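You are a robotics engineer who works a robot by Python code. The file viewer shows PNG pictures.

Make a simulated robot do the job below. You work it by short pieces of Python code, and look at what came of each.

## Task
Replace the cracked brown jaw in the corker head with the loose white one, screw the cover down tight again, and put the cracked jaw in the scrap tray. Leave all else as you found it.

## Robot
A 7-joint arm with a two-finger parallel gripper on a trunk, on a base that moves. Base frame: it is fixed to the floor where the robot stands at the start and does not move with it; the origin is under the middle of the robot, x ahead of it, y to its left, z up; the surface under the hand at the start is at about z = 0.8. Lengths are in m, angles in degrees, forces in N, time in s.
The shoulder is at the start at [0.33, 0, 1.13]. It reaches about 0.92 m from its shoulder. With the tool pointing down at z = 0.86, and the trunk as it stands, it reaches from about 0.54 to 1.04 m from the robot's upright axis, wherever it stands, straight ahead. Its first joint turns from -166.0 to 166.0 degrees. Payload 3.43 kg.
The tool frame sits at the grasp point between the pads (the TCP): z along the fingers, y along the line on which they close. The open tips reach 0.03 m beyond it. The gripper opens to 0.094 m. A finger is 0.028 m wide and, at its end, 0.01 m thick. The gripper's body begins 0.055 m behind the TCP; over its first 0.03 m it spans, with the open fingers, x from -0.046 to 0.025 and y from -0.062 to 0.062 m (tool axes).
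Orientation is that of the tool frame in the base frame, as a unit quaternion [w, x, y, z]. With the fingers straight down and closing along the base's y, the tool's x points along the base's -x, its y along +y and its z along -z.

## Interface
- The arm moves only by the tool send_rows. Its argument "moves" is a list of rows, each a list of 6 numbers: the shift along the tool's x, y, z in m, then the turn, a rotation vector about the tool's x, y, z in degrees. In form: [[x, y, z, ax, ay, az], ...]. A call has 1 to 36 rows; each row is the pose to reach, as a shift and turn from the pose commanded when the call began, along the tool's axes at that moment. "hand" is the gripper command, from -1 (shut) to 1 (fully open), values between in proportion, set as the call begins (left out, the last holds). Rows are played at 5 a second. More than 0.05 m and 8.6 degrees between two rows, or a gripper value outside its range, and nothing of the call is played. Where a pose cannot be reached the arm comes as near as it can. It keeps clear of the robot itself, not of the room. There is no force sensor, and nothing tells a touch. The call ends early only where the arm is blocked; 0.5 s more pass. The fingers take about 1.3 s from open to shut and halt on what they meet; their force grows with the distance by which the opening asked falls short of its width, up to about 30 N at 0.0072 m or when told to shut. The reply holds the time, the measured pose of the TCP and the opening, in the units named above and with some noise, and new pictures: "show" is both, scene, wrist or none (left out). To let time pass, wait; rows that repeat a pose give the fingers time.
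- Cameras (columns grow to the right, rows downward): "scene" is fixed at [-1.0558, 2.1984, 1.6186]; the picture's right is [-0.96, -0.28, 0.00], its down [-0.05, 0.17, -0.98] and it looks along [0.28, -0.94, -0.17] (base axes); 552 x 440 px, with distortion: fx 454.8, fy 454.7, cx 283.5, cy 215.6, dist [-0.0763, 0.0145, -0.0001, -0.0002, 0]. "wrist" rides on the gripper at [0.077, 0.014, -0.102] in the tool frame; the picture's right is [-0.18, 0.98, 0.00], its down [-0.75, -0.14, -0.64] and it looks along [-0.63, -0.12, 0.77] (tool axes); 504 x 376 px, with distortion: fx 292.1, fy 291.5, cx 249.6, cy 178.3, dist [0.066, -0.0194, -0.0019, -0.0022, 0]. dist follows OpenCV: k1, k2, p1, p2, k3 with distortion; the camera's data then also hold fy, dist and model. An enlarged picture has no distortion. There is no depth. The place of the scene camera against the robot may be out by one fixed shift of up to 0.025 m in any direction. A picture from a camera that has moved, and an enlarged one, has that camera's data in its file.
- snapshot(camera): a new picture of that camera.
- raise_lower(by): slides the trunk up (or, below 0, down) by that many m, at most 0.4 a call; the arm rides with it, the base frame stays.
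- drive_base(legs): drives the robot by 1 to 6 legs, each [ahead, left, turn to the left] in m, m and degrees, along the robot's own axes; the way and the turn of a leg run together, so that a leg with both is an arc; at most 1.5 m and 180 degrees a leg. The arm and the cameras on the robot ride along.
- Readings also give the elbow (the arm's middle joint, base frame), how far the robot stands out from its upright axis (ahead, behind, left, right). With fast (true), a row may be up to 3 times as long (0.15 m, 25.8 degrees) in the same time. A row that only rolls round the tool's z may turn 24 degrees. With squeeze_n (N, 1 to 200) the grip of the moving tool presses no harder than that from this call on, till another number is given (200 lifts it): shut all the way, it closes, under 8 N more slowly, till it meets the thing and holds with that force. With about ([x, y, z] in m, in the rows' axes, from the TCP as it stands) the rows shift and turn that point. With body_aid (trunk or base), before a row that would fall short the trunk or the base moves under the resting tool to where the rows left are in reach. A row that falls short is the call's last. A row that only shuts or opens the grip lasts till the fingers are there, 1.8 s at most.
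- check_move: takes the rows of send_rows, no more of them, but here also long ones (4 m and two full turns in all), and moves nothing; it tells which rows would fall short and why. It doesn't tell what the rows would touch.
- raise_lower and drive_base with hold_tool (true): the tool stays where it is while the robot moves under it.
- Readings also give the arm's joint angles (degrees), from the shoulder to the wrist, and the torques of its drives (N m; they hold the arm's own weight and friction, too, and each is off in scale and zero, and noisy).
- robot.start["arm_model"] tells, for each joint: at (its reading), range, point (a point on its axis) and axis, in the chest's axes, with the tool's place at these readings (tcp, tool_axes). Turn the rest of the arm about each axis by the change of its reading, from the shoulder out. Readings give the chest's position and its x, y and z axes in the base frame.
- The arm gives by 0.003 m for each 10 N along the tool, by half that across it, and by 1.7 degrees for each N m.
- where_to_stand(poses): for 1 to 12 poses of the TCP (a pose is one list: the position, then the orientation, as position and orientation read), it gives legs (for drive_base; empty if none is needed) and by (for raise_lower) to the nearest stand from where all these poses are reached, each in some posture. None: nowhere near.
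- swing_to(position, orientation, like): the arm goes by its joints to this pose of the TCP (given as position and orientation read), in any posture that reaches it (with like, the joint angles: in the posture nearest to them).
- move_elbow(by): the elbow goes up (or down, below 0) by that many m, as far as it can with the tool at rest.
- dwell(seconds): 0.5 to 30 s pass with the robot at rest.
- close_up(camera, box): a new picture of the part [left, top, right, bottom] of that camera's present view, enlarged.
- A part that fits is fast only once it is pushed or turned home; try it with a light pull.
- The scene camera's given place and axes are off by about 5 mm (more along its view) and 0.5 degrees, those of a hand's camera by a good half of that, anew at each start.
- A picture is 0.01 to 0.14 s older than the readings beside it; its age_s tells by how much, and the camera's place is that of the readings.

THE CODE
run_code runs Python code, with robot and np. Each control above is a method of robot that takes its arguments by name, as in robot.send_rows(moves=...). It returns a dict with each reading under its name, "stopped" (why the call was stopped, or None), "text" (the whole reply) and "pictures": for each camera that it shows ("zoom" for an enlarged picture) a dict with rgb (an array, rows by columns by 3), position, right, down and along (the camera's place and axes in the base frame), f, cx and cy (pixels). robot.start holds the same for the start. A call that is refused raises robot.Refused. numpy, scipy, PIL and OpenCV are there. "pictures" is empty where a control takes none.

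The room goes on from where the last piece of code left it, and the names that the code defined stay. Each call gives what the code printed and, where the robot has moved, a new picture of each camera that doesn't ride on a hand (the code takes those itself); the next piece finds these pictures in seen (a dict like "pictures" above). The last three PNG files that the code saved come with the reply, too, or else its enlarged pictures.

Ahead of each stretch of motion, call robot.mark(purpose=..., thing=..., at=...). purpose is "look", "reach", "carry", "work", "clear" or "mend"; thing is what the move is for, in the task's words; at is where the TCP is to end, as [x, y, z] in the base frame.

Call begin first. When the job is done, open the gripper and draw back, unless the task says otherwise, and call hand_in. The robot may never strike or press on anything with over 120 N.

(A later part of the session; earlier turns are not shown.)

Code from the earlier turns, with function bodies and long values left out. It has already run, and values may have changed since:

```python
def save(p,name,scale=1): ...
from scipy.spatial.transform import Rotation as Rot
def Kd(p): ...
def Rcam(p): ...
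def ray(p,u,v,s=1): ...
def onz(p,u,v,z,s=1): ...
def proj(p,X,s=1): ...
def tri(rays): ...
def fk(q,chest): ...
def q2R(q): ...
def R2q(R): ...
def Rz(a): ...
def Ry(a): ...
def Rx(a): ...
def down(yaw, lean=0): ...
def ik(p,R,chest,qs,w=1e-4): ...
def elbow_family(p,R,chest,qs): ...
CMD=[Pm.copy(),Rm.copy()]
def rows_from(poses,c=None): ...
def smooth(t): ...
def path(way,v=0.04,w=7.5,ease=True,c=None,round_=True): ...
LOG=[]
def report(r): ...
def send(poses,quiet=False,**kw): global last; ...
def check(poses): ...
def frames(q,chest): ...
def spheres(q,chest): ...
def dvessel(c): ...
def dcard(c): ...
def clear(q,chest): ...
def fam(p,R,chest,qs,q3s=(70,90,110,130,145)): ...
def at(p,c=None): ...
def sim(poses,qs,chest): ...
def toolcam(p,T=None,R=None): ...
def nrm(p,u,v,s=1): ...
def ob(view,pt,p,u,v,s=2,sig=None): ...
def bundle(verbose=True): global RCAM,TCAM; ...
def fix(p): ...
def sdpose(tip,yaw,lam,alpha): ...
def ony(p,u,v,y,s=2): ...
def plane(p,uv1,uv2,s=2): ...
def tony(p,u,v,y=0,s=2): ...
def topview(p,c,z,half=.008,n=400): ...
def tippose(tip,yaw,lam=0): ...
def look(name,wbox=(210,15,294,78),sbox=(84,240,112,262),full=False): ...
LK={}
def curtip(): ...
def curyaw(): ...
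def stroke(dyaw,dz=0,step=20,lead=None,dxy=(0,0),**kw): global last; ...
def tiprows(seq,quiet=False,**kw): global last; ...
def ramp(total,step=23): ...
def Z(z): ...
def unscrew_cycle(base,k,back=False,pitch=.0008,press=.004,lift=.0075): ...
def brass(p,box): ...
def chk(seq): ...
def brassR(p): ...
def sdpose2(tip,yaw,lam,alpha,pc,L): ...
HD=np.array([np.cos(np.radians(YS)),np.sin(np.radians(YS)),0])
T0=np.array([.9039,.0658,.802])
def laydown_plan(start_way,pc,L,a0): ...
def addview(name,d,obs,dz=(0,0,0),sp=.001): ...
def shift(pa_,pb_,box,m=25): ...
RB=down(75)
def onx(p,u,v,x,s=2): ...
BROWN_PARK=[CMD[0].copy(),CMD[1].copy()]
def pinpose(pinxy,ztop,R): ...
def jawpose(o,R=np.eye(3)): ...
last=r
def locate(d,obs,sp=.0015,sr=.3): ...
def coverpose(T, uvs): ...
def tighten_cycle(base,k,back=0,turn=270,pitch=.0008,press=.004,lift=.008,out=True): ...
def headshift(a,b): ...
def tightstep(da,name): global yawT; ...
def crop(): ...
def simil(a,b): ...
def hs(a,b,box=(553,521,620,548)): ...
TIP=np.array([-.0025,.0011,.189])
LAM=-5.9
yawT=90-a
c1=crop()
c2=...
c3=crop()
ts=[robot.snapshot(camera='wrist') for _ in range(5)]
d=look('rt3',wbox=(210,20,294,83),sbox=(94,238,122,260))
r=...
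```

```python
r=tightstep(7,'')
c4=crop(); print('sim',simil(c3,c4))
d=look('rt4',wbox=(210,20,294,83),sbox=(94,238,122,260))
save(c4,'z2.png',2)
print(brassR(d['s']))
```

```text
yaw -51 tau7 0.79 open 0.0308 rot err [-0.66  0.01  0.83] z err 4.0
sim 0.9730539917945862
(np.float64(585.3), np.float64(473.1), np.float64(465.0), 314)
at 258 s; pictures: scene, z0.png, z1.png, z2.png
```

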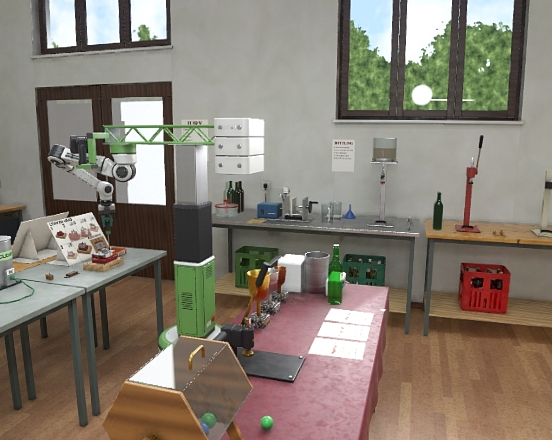

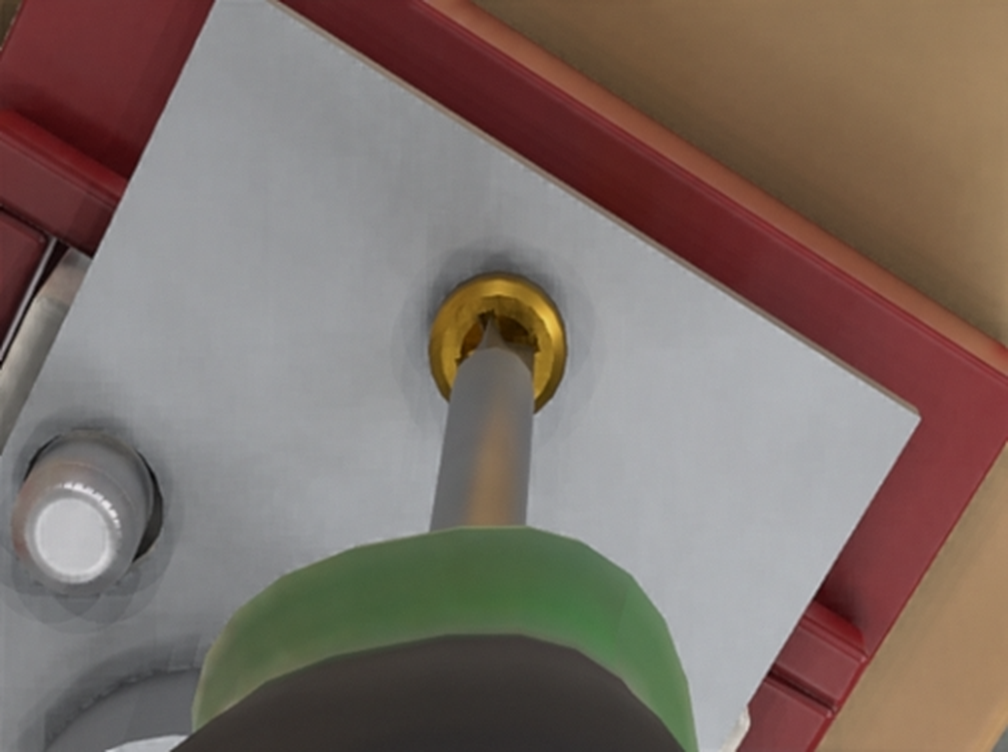

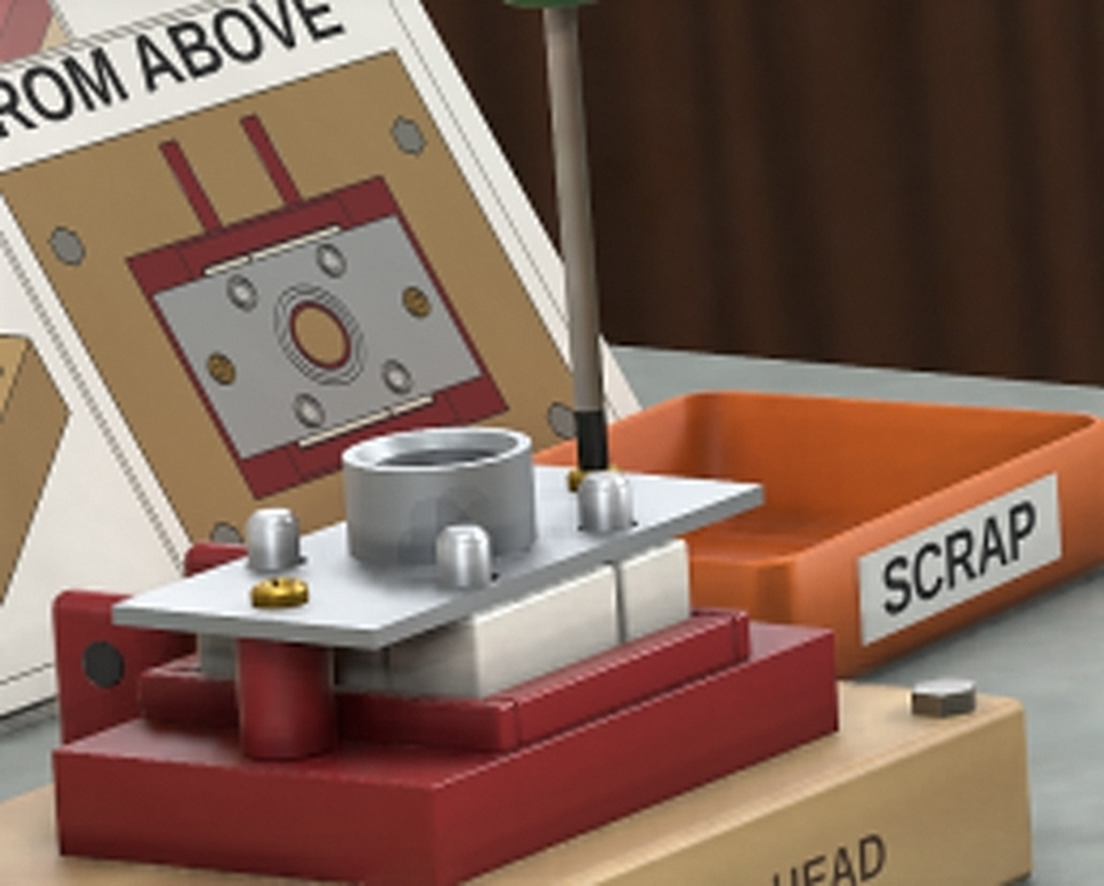

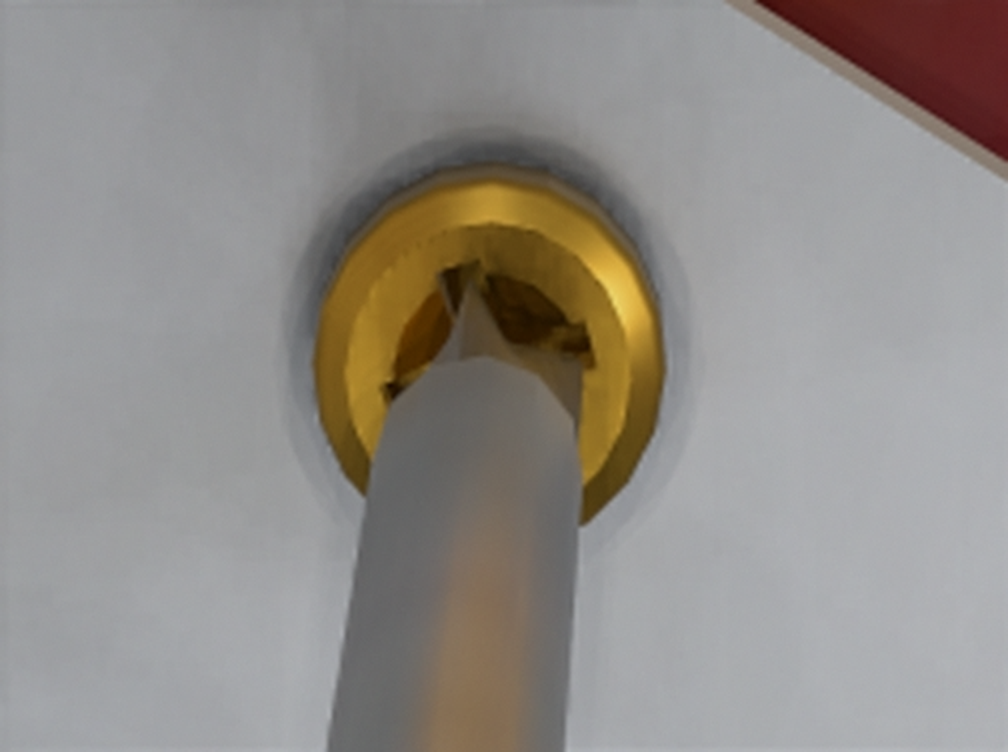

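```python
t0=curtip()
PCr=np.array([.0147,0,.020]); LR=.170; a0=5.9
print('tip model',PCr+LR*np.array([-np.sin(np.radians(a0)),0,np.cos(np.radians(a0))]), TIP)
lift=[tippose(t0+Z(.006),yawT,LAM),tippose(t0+Z(.016),yawT,LAM)]
cs=[lift[-1][0],lift[-1][1]]
sv=[CMD[0].copy(),CMD[1].copy()]
CMD[0],CMD[1]=cs[0].copy(),cs[1].copy()
pa,pb=laydown_plan([tippose(t0+np.array([.008,.002,.038]),yawT+16,LAM+1),tippose([.80,-.055,.925],20,3),tippose([.865,.015,.875],62,14)],PCr,LR,a0)
CMD[0],CMD[1]=sv
allp=lift+pa+pb
print(len(lift),len(pa),len(pb))
for p,R in allp[:len(pa)+2]:
    print((p+R@TIP).round(3),p.round(3),round(np.degrees(np.arctan2(R[1,0],R[0,0]))))
print(pb[-1][0])
o=sim(allp,np.array(last['joint angles']),np.array(last['chest position']))
check(allp)
# the earlier lay-down for comparison
for i,(p,R,r) in enumerate(LOG[:30]):
    print(i,r.get('clock'),p.round(4),r['opening'],r['joint angles'])
```

```text
tip model [-0.0028  0.      0.1891] [-0.0025  0.0011  0.189 ]
2 18 9
[ 0.726 -0.107  0.894] [ 0.716 -0.094  1.082] -51
[ 0.726 -0.107  0.904] [ 0.716 -0.094  1.092] -51
[ 0.727 -0.108  0.91 ] [ 0.717 -0.095  1.099] -47
[ 0.731 -0.107  0.922] [ 0.72  -0.096  1.11 ] -41
[ 0.735 -0.105  0.926] [ 0.725 -0.097  1.115] -33
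[ 0.74  -0.101  0.926] [ 0.733 -0.095  1.115] -25
[ 0.748 -0.095  0.926] [ 0.744 -0.09   1.114] -17
[ 0.758 -0.088  0.925] [ 0.757 -0.084  1.114] -9
[ 0.769 -0.08   0.925] [ 0.772 -0.076  1.114] -1
[ 0.781 -0.071  0.925] [ 0.787 -0.067  1.114] 6
[ 0.792 -0.062  0.925] [ 0.801 -0.057  1.114] 14
[ 0.802 -0.054  0.925] [ 0.815 -0.047  1.113] 22
[ 0.812 -0.046  0.922] [ 0.828 -0.032  1.109] 30
[ 0.823 -0.034  0.915] [ 0.842 -0.014  1.102] 37
[ 0.835 -0.019  0.905] [0.856 0.008 1.09 ] 45
[ 0.848 -0.003  0.892] [0.87  0.031 1.077] 53
[0.862 0.012 0.878] [0.884 0.054 1.061] 61
[0.878 0.025 0.857] [0.898 0.077 1.038] 67
[0.892 0.038 0.83 ] [0.909 0.098 1.008] 72
[0.899 0.045 0.814] [0.916 0.11  0.991] 75
[0.943  0.2129 0.8544]
min vessel (0.041, 'cam') min card (0.127, 'body') err 0.0 end q [ -50.   78.  137.   65. -101.  -42.   90.]
every row is in reach
0 8.9 [0.9522 0.2457 0.9113] 0.0629 [-71.8, 64.5, 86.4, 72.3, -93.3, -91.0, 97.4]
1 10.3 [0.9463 0.2212 0.908 ] 0.0629 [-68.2, 71.5, 94.3, 85.0, -72.0, -84.5, 85.1]
2 12.1 [0.9451 0.2204 0.8335] 0.0629 [-67.2, 66.0, 98.5, 78.6, -67.7, -77.8, 89.1]
3 14.9 [0.9451 0.2204 0.8335] 0.0333 [-67.4, 66.0, 98.4, 79.0, -67.4, -77.8, 88.9]
4 18.0 [0.9205 0.016  0.9601] 0.0333 [-56.1, 82.8, 109.8, 130.6, -25.7, -74.1, 91.7]
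5 21.5 [0.833  0.016  1.0018] 0.0319 [-55.7, 84.0, 97.9, 120.1, -80.6, -86.4, 114.9]
6 22.6 [0.8118 0.016  1.0078] 0.0319 [-57.0, 84.2, 97.7, 124.1, -80.8, -87.1, 112.3]
7 23.7 [0.8158 0.016  1.0088] 0.031 [-56.8, 84.2, 97.5, 123.4, -81.1, -87.2, 112.8]
8 27.0 [ 0.724  -0.0096  1.0905] 0.031 [-55.4, 79.6, 105.0, 137.3, -72.0, -87.9, 96.3]
9 28.0 [ 0.7226 -0.0091  1.0786] 0.031 [-55.9, 78.9, 106.6, 137.0, -70.3, -87.2, 96.8]
10 110.9 [0.9438 0.2157 0.8544] 0.0313 [-59.0, 66.6, 114.8, 63.6, -78.0, -58.7, 91.5]
11 111.7 [0.9448 0.2195 0.8334] 0.032 [-58.0, 64.2, 114.4, 59.4, -77.8, -57.4, 94.1]
12 112.7 [0.9448 0.2195 0.8334] 0.0487 [-58.0, 64.3, 114.6, 59.7, -77.2, -57.1, 93.5]
13 115.7 [ 0.7262 -0.0582  0.953 ] 0.0487 [-40.6, 74.5, 124.0, 122.2, -57.2, -71.9, 87.9]
14 116.8 [ 0.7262 -0.0582  0.9235] 0.0487 [-40.3, 72.1, 126.5, 118.4, -54.7, -69.5, 89.0]
15 117.8 [ 0.7262 -0.0582  0.9235] 0.0355 [-40.4, 72.2, 126.7, 118.4, -54.7, -69.3, 89.4]
16 118.6 [ 0.7262 -0.0582  0.9285] 0.0355 [-40.4, 72.5, 126.4, 119.0, -54.9, -69.6, 89.1]
17 119.7 [ 0.7262 -0.0588  0.9345] 0.0355 [-40.4, 73.1, 125.7, 119.9, -55.7, -70.2, 88.9]
18 122.7 [0.7962 0.1512 0.859 ] 0.0355 [-65.9, 76.0, 133.5, 98.0, -64.5, -51.2, 133.1]
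19 123.4 [0.7962 0.1512 0.8515] 0.0355 [-65.7, 75.4, 133.7, 97.2, -64.5, -50.8, 133.5]
20 124.2 [0.7962 0.1512 0.8515] 0.0487 [-65.8, 75.2, 133.8, 97.0, -64.4, -50.7, 133.6]
21 126.2 [ 0.7027 -0.0365  0.945 ] 0.0487 [-49.7, 69.4, 125.0, 125.9, -51.9, -76.9, 92.7]
22 127.4 [ 0.7016 -0.0369  0.9177] 0.0216 [-49.5, 67.4, 127.8, 122.5, -49.2, -74.4, 93.4]
23 128.2 [ 0.7016 -0.0369  0.9177] 0.0087 [-49.5, 67.5, 127.7, 122.6, -49.3, -74.4, 93.4]
24 129.3 [ 0.7016 -0.0369  0.9257] 0.0087 [-49.5, 68.0, 127.1, 123.6, -50.0, -75.1, 93.0]
25 133.1 [0.855 0.252 0.86 ] 0.0087 [-76.8, 66.2, 116.8, 81.0, -67.3, -62.0, 89.2]
26 133.7 [0.855  0.252  0.8565] 0.0087 [-76.6, 65.9, 116.8, 80.6, -67.2, -61.8, 89.3]
27 134.7 [0.855  0.252  0.8565] 0.0257 [-76.6, 65.9, 116.8, 80.5, -67.3, -61.8, 89.4]
28 137.1 [1.0849 0.2453 0.9339] 0.0257 [-37.2, 70.3, 99.0, 38.7, -62.6, -69.2, 86.2]
29 139.3 [1.0835 0.2486 0.8586] 0.0257 [-36.9, 69.2, 100.9, 36.8, -63.6, -65.7, 89.3]
at 258 s; pictures: scene
```

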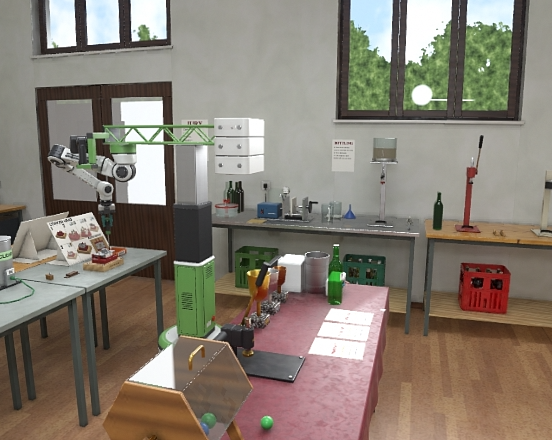

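```python
robot.mark(purpose='carry',thing='screwdriver',at=[0.945,0.22,0.8335])
r=send(lift)
if not r['stopped']:
    r=send(pa+pb,hand=-1,squeeze_n=10)
d=look('lay2',wbox=(126,0,378,188),sbox=(20,245,80,293),full=True)
```

```text
t 259.3 pos [ 0.7166 -0.0932  1.0923] err mm [0.4 0.4 0. ] rot err [ 0.09 -0.11  0.13] open 0.0308 stopped None
  q [-25.1, 106.3, 121.1, 136.8, -72.1, -54.3, 116.8] tau [-0.54, 12.93, -6.69, 0.22, -0.75, 0.07, 0.38] elbow [0.8232, 0.1644, 1.4881] chest z 1.4022
t 266.2 pos [0.9418 0.2131 0.8539] err mm [-1.2  0.2 -0.5] rot err [-0.18 -0.14 -0.05] open 0.0318 stopped None
  q [-62.8, 59.4, 103.9, 65.3, -65.9, -66.2, 93.4] tau [-0.03, 16.79, -8.57, 2.54, -0.89, 0.04, 0.35] elbow [0.6594, 0.3032, 1.206] chest z 1.4019
at 266 s; pictures: scene, z2.png, z0.png, z1.png
```

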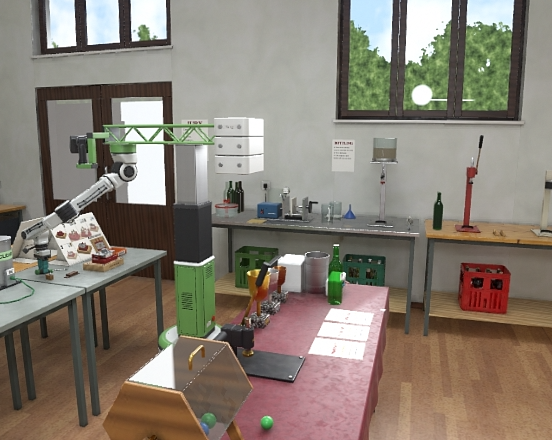

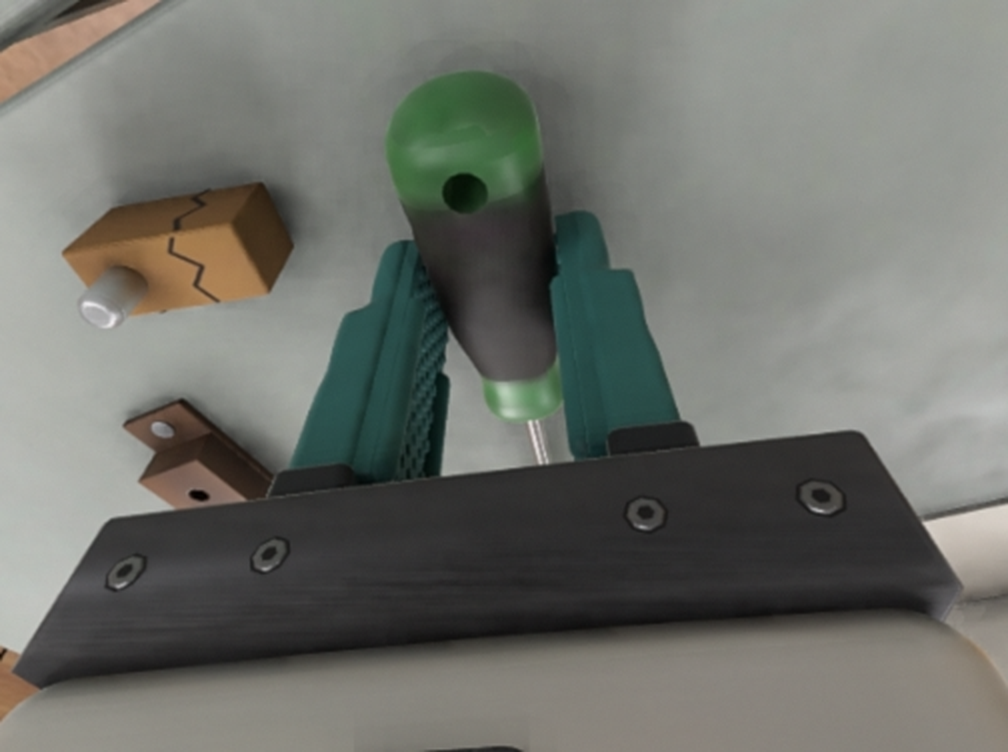

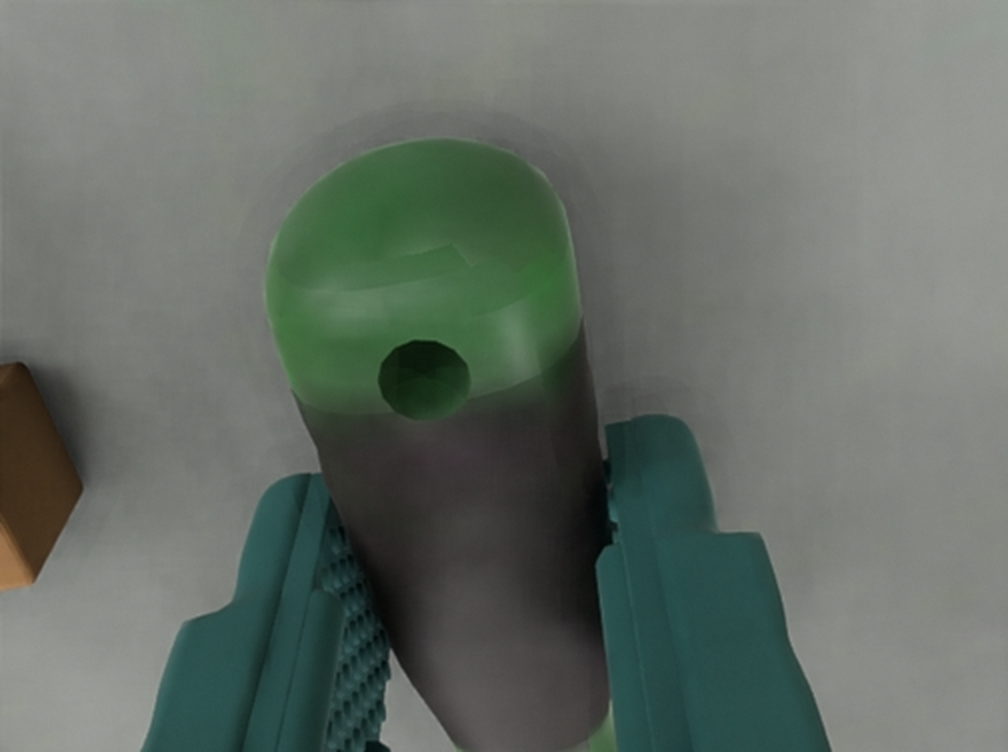

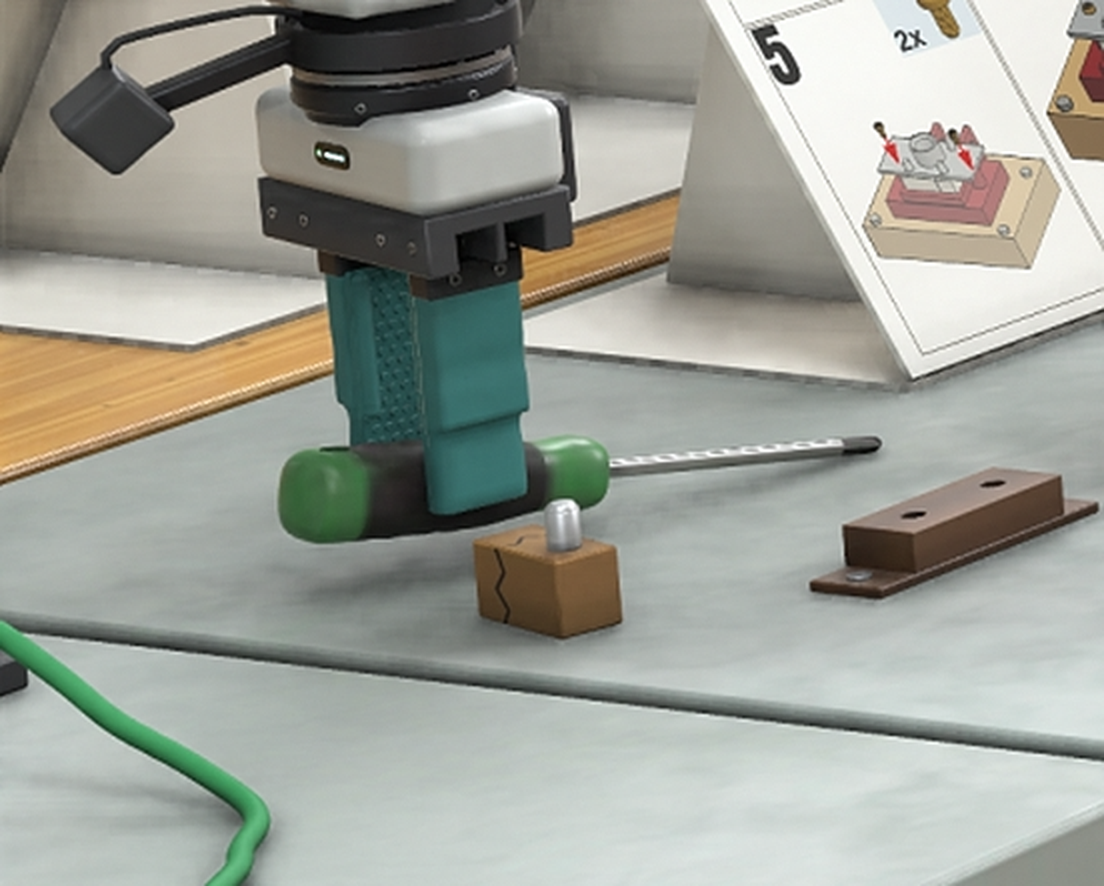

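```python
print(list(LK.keys()))
print(BROWN_PARK)
pj=robot.close_up(camera='wrist',box=[20,80,160,185])['pictures']['zoom']
save(pj,'z0.png',2)
ks=[k for k in LK if 'lay' in k or 'down' in k]
print(ks)
if len(ks)>1: save(LK[ks[0]]['s'],'z1.png',2); save(LK[ks[0]]['f'],'z2.png',2)
```

```text
['L0', 'L1', 'L2', 'L3', 'L4', 'L5', 'L6', 'L7', 'L8', 'L9', 'R0', 'R1', 'R2', 'R3', 'R4', 'R5', 'R6', 'C0', 'C1', 'C2', 'C3', 'C4', 'C5', 'C6', 'B0', 'B1', 'B2', 'B3', 'W0', 'W1', 'W2', 'W3', 'W4', 'W5', 'W6', 'D0', 'D1', 'D2', 'D3', 'D4', 'D5', 'G0', 'G1', 'G2', 'M0', 'M1', 'M2', 'M3', 'M4', 'M5', 'M6', 'M7', 'M8', 'N0', 'N1', 'N2', 'N3', 'N4', 'N5', 'N6', 'rt1', 'rt2', 'rt3', 'rt4', 'lay2']
[array([0.855 , 0.252 , 0.8565]), array([[ 0.2588,  0.9659,  0.    ],
       [ 0.9659, -0.2588,  0.    ],
       [ 0.    ,  0.    , -1.    ]])]
['lay2']
at 266 s; pictures: z0.png
```

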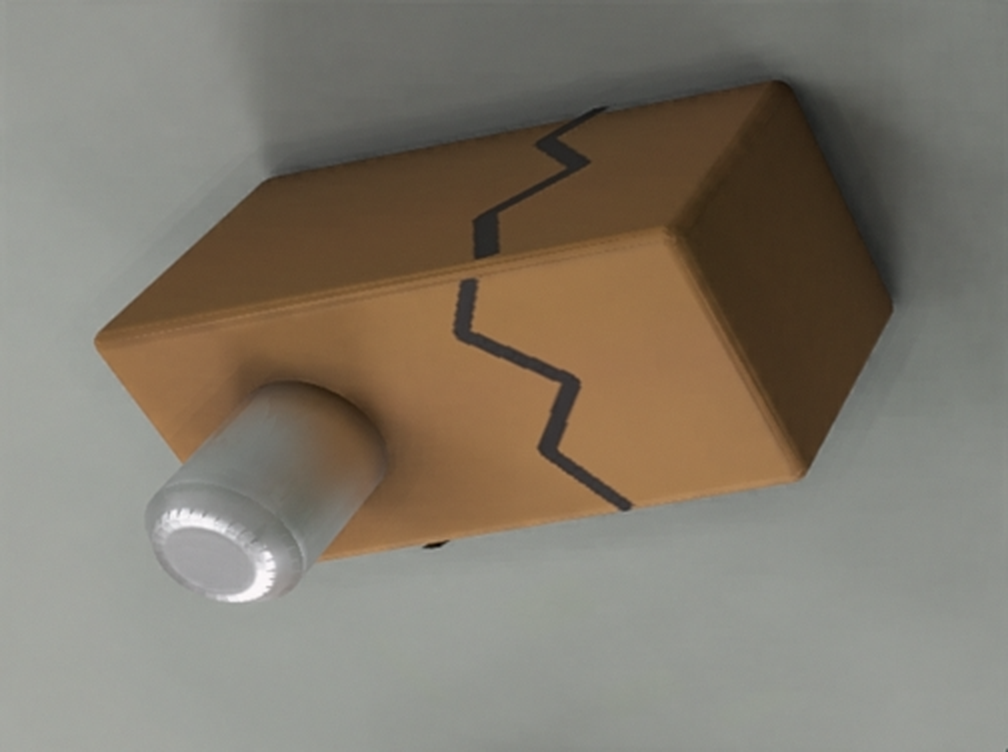

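```python
P=at(pj)
for n,(u,v,z) in dict(t1=(95,341,.824),t2=(672,230,.824),t3=(803,478,.824),b1=(268,178,.80),b2=(783,80,.80),b3=(893,308,.80),pintop=(212,560,.838),pinbase=(320,445,.824)).items():
    print(n,onz(P,u,v,z,2).round(4))
S=fix(LK['lay2']['s'])
print('pin top tri',tri([ray(P,212,560,2),ray(S,561,503,2)]))
# handle height: butt end
W=at(LK['lay2']['w'])
print('hole',tri([ray(W,424,380,2),ray(S,333,450,2)]))
print('tip',onz(S,880,443,.802,2))
print(T0,HD)
```

```text
t1 [0.8466 0.2637 0.824 ]
t2 [0.8898 0.2528 0.824 ]
t3 [0.8846 0.2328 0.824 ]
b1 [0.8477 0.2642 0.8   ]
b2 [0.8902 0.2531 0.8   ]
b3 [0.8854 0.2334 0.8   ]
pintop [0.8534 0.2505 0.838 ]
pinbase [0.8543 0.2504 0.824 ]
pin top tri (array([0.8557, 0.2515, 0.8397]), [0.00059, 0.00059])
hole (array([0.9513, 0.2449, 0.8464]), [0.00059, 0.00059])
tip [0.901  0.0676 0.802 ]
[0.9039 0.0658 0.802 ] [0.2571 0.9664 0.    ]
at 266 s; pictures: none, as the robot has not moved
```

```python
def onplane(p,u,v,p0,n,s=2):
    o,r=ray(p,u,v,s); return o+r*((p0-o)@n)/(r@n)
nrm=np.array([HD[1],-HD[0],0])
for n,(u,v) in dict(butt=(322,496),neck=(590,471),shaft=(700,458),tip=(878,443)).items():
    print(n,onplane(S,u,v,CMD[0],nrm).round(4))
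print(proj(S,[CMD[0]+Z(-.03)-nrm*.021],2))
```

```text
butt [0.9529 0.2499 0.832 ]
neck [0.93   0.164  0.8174]
shaft [0.9202 0.1271 0.8121]
tip [0.9038 0.0655 0.8011]
[[477.4869 499.0252]]
at 266 s; pictures: none, as the robot has not moved
```

```python
pS=CMD[0]+HD*.003+Z(-.0165); RS=CMD[1].copy()
robot.mark(purpose='carry',thing='screwdriver',at=[float(v) for v in pS])
r=send([(CMD[0]+HD*.002+Z(-.011),RS),(pS,RS)])
robot.mark(purpose='clear',thing='screwdriver',at=[float(v) for v in pS+Z(.045)])
r=send([(pS,RS)],hand=0.03)
d=look('lay3',wbox=(126,0,378,188),sbox=(20,245,80,293))
pB=np.array([.8553,.2517,.8565])
ps=path([(pS+Z(.032),RS),(pS+np.array([-.018,.006,.047]),RS),(pB+np.array([.012,-.004,.026]),RB),(pB+Z(.010),RB),(pB,RB)],v=.022)
print(np.array([p for p,R in ps]).round(4))
o=sim(ps,np.array(last['joint angles']),np.array(last['chest position']))
check(ps)
```

```text
t 266.8 pos [0.9439 0.2154 0.841 ] err mm [ 0.1 -0.4  3.1] rot err [-0.23  0.11 -0.21] open 0.0318 stopped None
  q [-61.8, 58.1, 103.4, 62.3, -65.8, -65.1, 95.3] tau [0.29, 15.54, -6.64, 0.92, -0.23, 0.56, 0.22] elbow [0.6605, 0.2939, 1.1969] chest z 1.4022
t 268.3 pos [0.9433 0.2157 0.8368] err mm [-0.5 -0.1 -1.1] rot err [ 0.25  0.05 -0.21] open 0.0488 stopped None
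  q [-61.4, 58.1, 103.6, 62.0, -65.4, -65.1, 94.9] tau [-0.42, 17.69, -7.82, 2.33, -0.83, -0.04, 0.32] elbow [0.659, 0.2933, 1.1985] chest z 1.4019
[[0.9438 0.2158 0.8498]
 [0.9438 0.2158 0.8681]
 [0.9291 0.2206 0.8844]
 [0.9084 0.2291 0.8848]
 [0.8859 0.2397 0.884 ]
 [0.8668 0.2479 0.8824]
 [0.8553 0.2517 0.8667]
 [0.8553 0.2517 0.8565]]
min vessel (0.038, 'cam') min card (0.151, 'body') err 0.0 end q [-79.  61. 112.  80. -63. -66.  92.]
every row is in reach
at 268 s; pictures: scene, z0.png, z1.png
```

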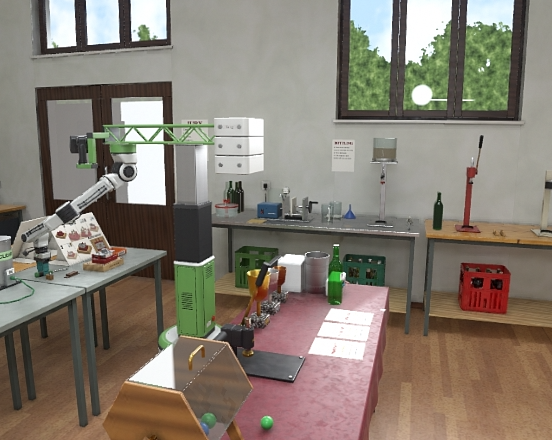

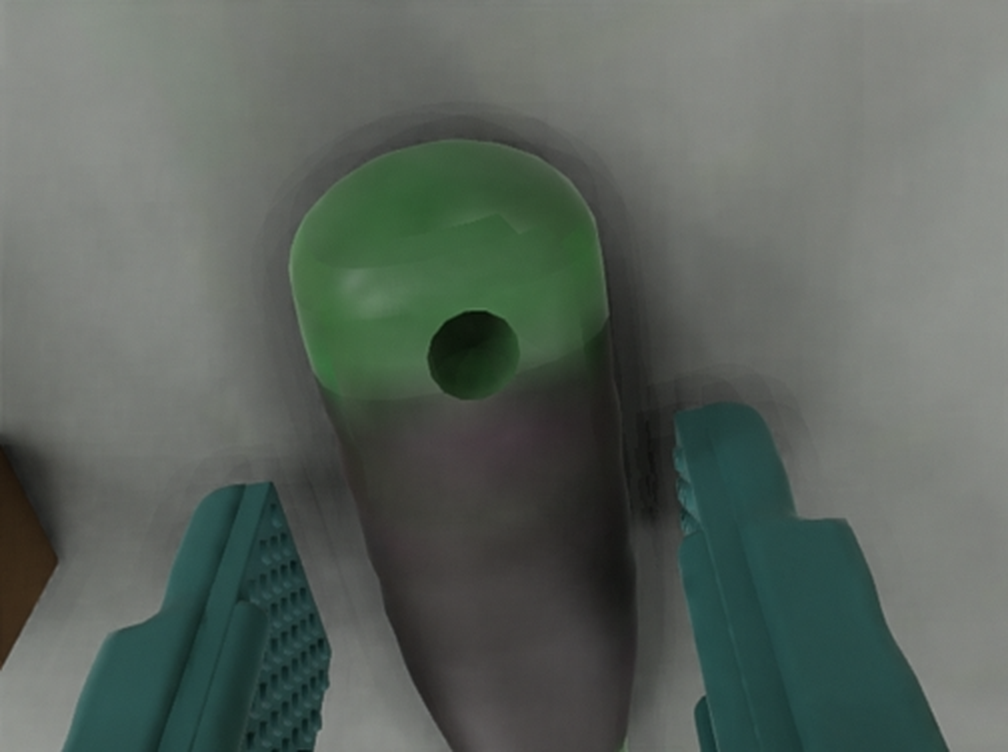

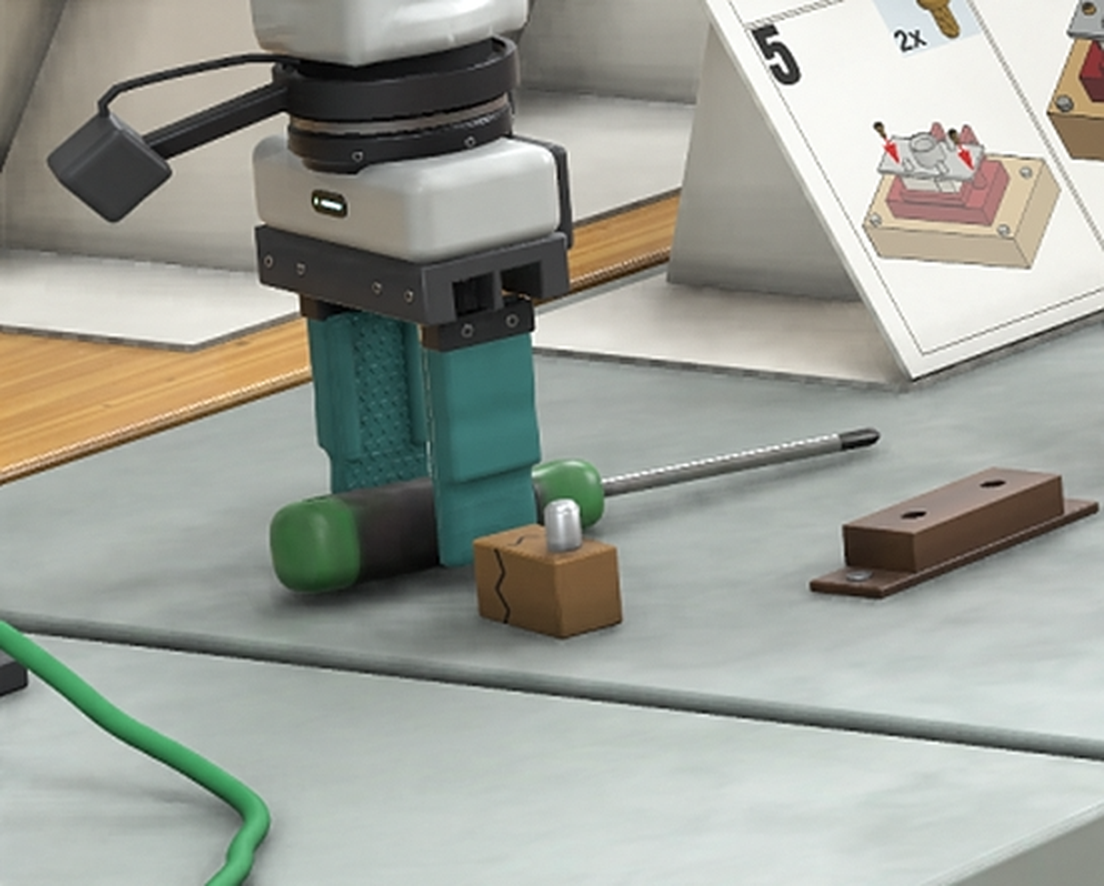

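```python
robot.mark(purpose='reach',thing='cracked brown jaw',at=[float(v) for v in pB])
r=send(ps)
d=look('bj0',wbox=(160,50,380,214),sbox=(20,245,80,293),full=True)
```

```text
t 270.3 pos [0.8554 0.2513 0.8566] err mm [ 0.1 -0.4  0.1] rot err [ 0.27  0.21 -0.11] open 0.0488 stopped None
  q [-79.4, 61.2, 111.6, 80.7, -62.3, -66.9, 92.2] tau [0.13, 14.89, -8.87, 2.63, -0.97, -0.08, 0.26] elbow [0.5743, 0.343, 1.2103] chest z 1.4003
at 270 s; pictures: scene, z2.png, z0.png, z1.png
```

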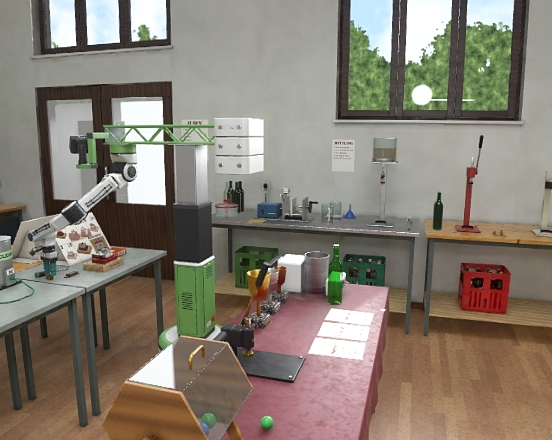

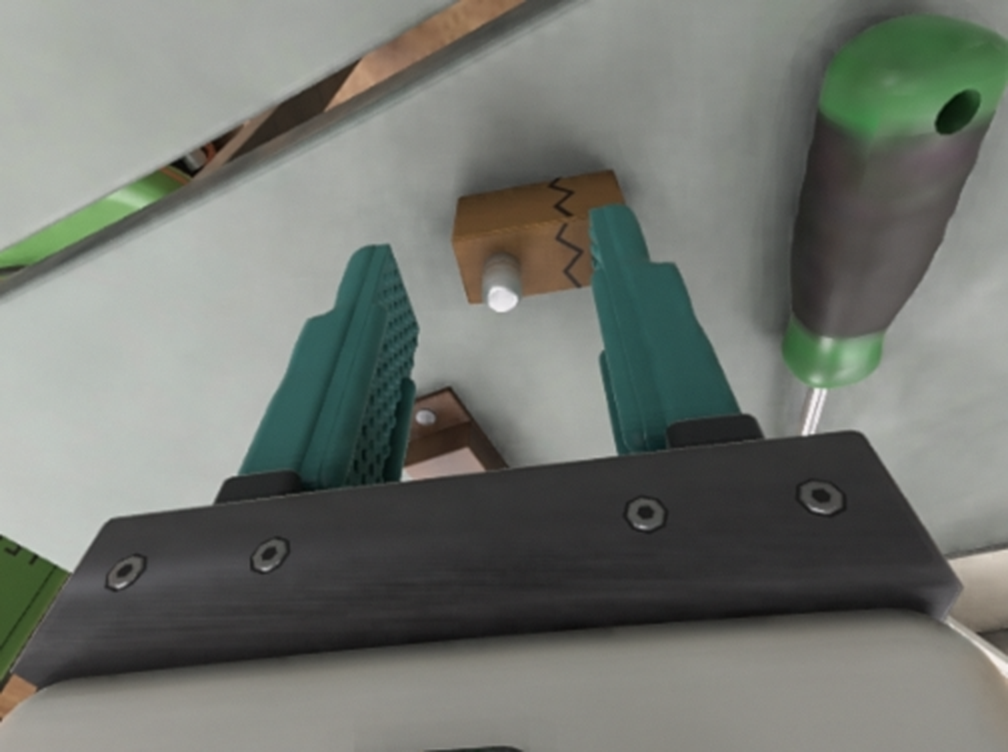

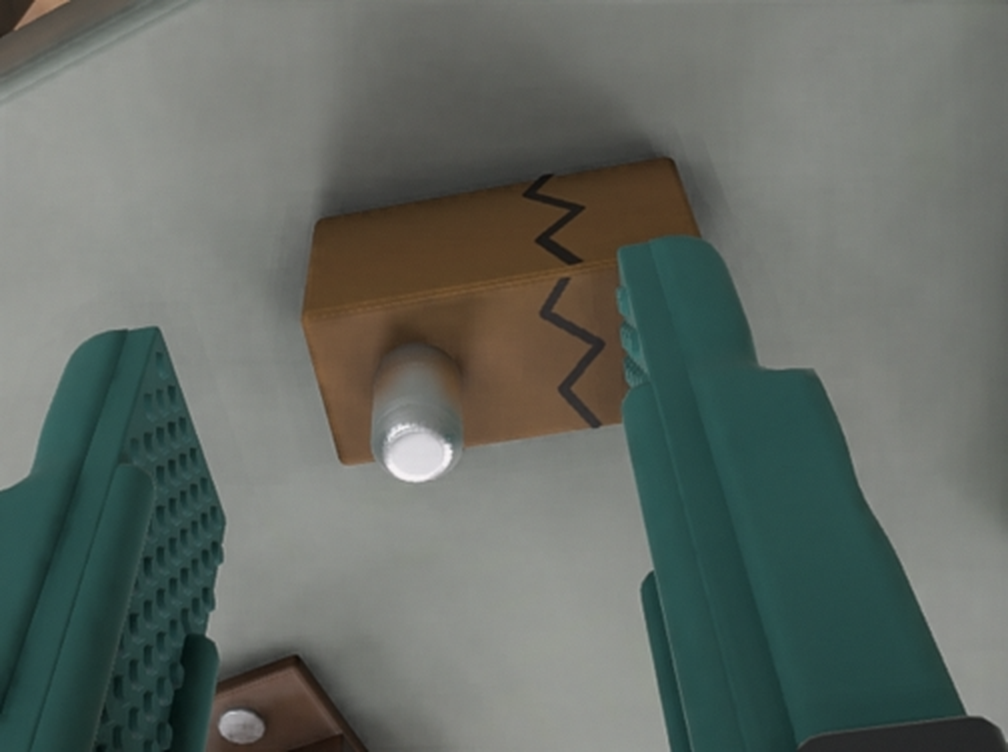

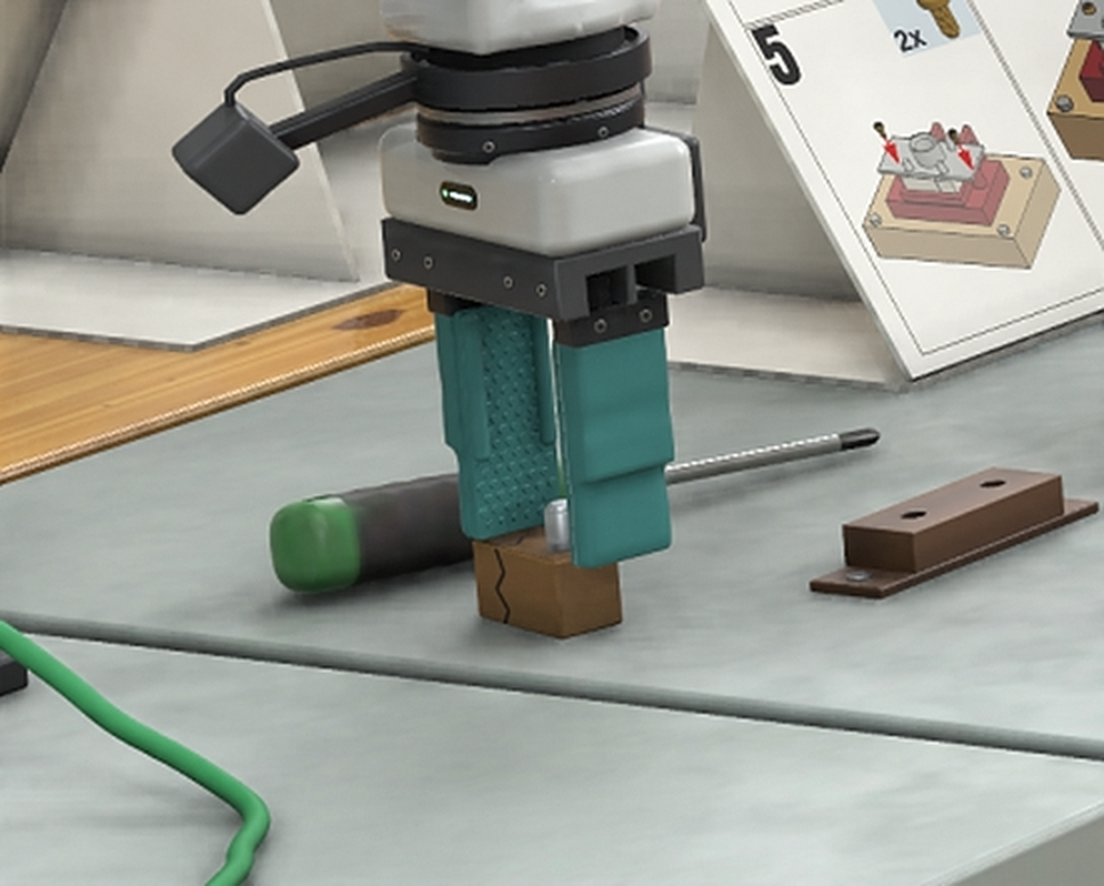

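```python
r=send([(pB,RB)],hand=-1,squeeze_n=200)
pT=np.array([.842,-.300,.905])
ps=path([(pB+Z(.025),RB),(np.array([.853,.20,.93]),RB),(np.array([.847,.0,.955]),RB),(np.array([.843,-.22,.945]),RB),(pT,RB)],v=.04)
print(np.array([p for p,R in ps]).round(3))
o=sim(ps+[(pT+Z(-.045),RB)],np.array(last['joint angles']),np.array(last['chest position']))
check(ps+[(pT+Z(-.045),RB)])
d=look('bj1',wbox=(160,50,380,214),sbox=(94,232,134,264))
```

```text
t 271.7 pos [0.8566 0.252  0.8578] err mm [1.3 0.3 1.3] rot err [ 0.27  0.21 -0.11] open 0.0085 stopped None
  q [-79.3, 61.2, 111.5, 80.6, -62.4, -67.0, 92.3] tau [-0.03, 15.17, -8.62, 2.62, -0.98, -0.05, 0.26] elbow [0.5743, 0.343, 1.2103] chest z 1.4003
[[ 0.855  0.252  0.876]
 [ 0.855  0.239  0.906]
 [ 0.853  0.2    0.93 ]
 [ 0.852  0.164  0.939]
 [ 0.85   0.123  0.946]
 [ 0.849  0.08   0.951]
 [ 0.848  0.036  0.954]
 [ 0.847 -0.006  0.955]
 [ 0.846 -0.048  0.955]
 [ 0.845 -0.09   0.953]
 [ 0.844 -0.133  0.952]
 [ 0.844 -0.174  0.949]
 [ 0.843 -0.214  0.946]
 [ 0.843 -0.252  0.935]
 [ 0.842 -0.284  0.916]
 [ 0.842 -0.3    0.905]]
min vessel (0.081, 'cam') min card (0.093, 'body') err 0.001 end q [ -1.  48.  85.  67. -49. -78.  36.]
every row is in reach
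at 272 s; pictures: scene, z0.png, z1.png
```

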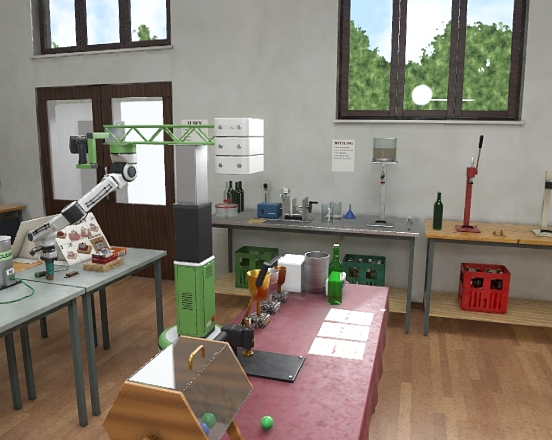

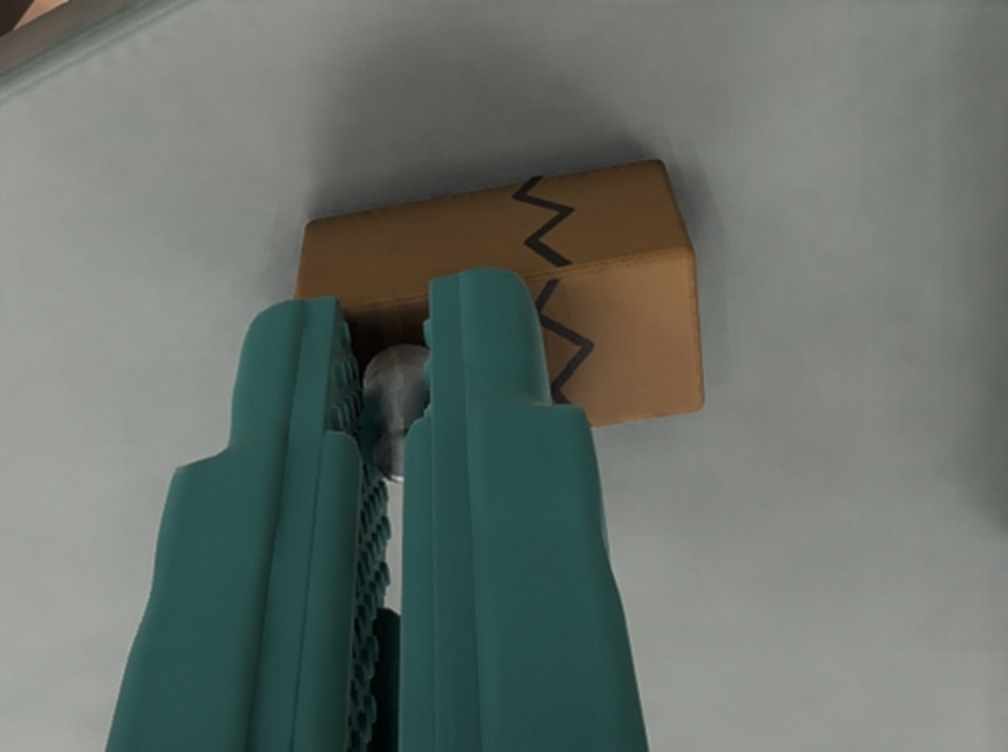

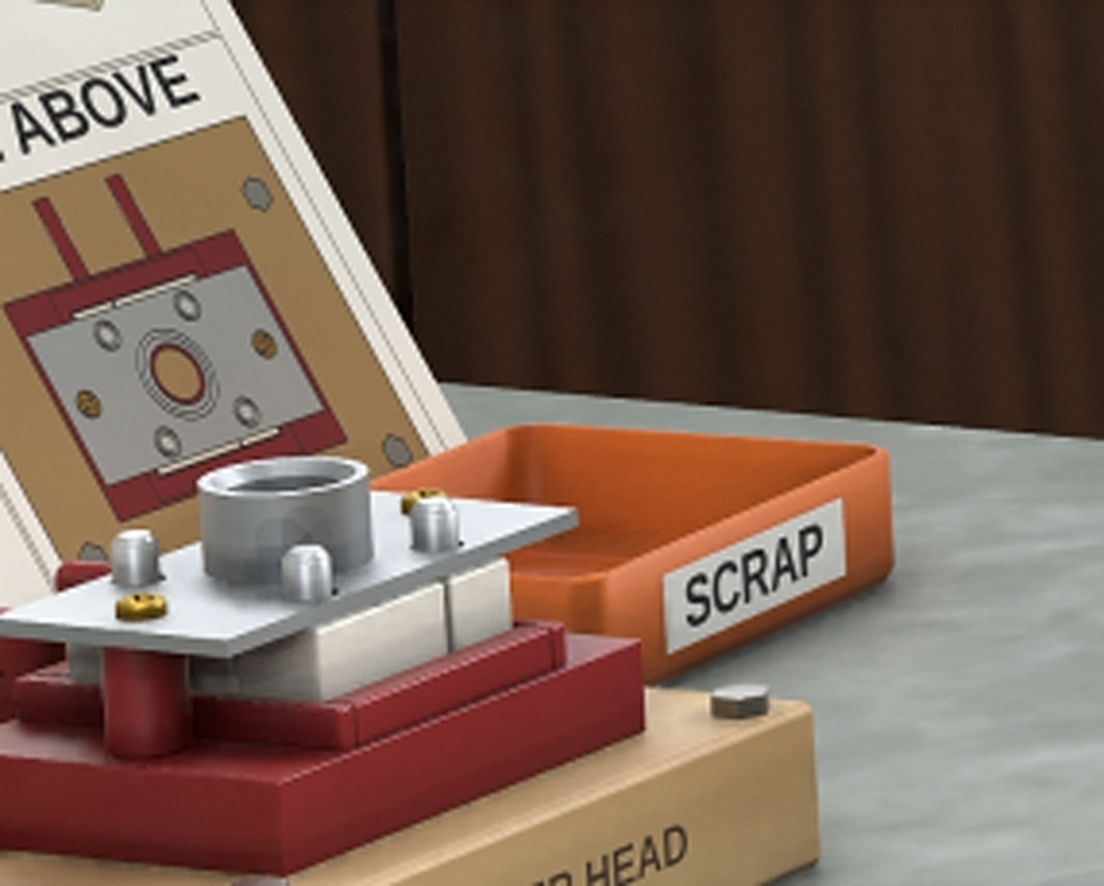

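```python
robot.mark(purpose='carry',thing='cracked brown jaw',at=[.842,-.300,.86])
r=send(ps)
d=look('bj2',wbox=(160,50,380,214),sbox=(94,232,134,264),full=True)
```

```text
t 275.3 pos [ 0.8422 -0.2985  0.9049] err mm [ 0.2  1.5 -0.1] rot err [-0.14  0.18 -0.11] open 0.0085 stopped None
  q [-3.5, 50.5, 84.6, 74.6, -50.6, -84.3, 33.8] tau [-0.59, 15.54, -8.54, 4.52, -1.0, 0.06, 0.3] elbow [0.7725, 0.0184, 1.1647] chest z 1.3985
at 275 s; pictures: scene, z2.png, z0.png, z1.png
```

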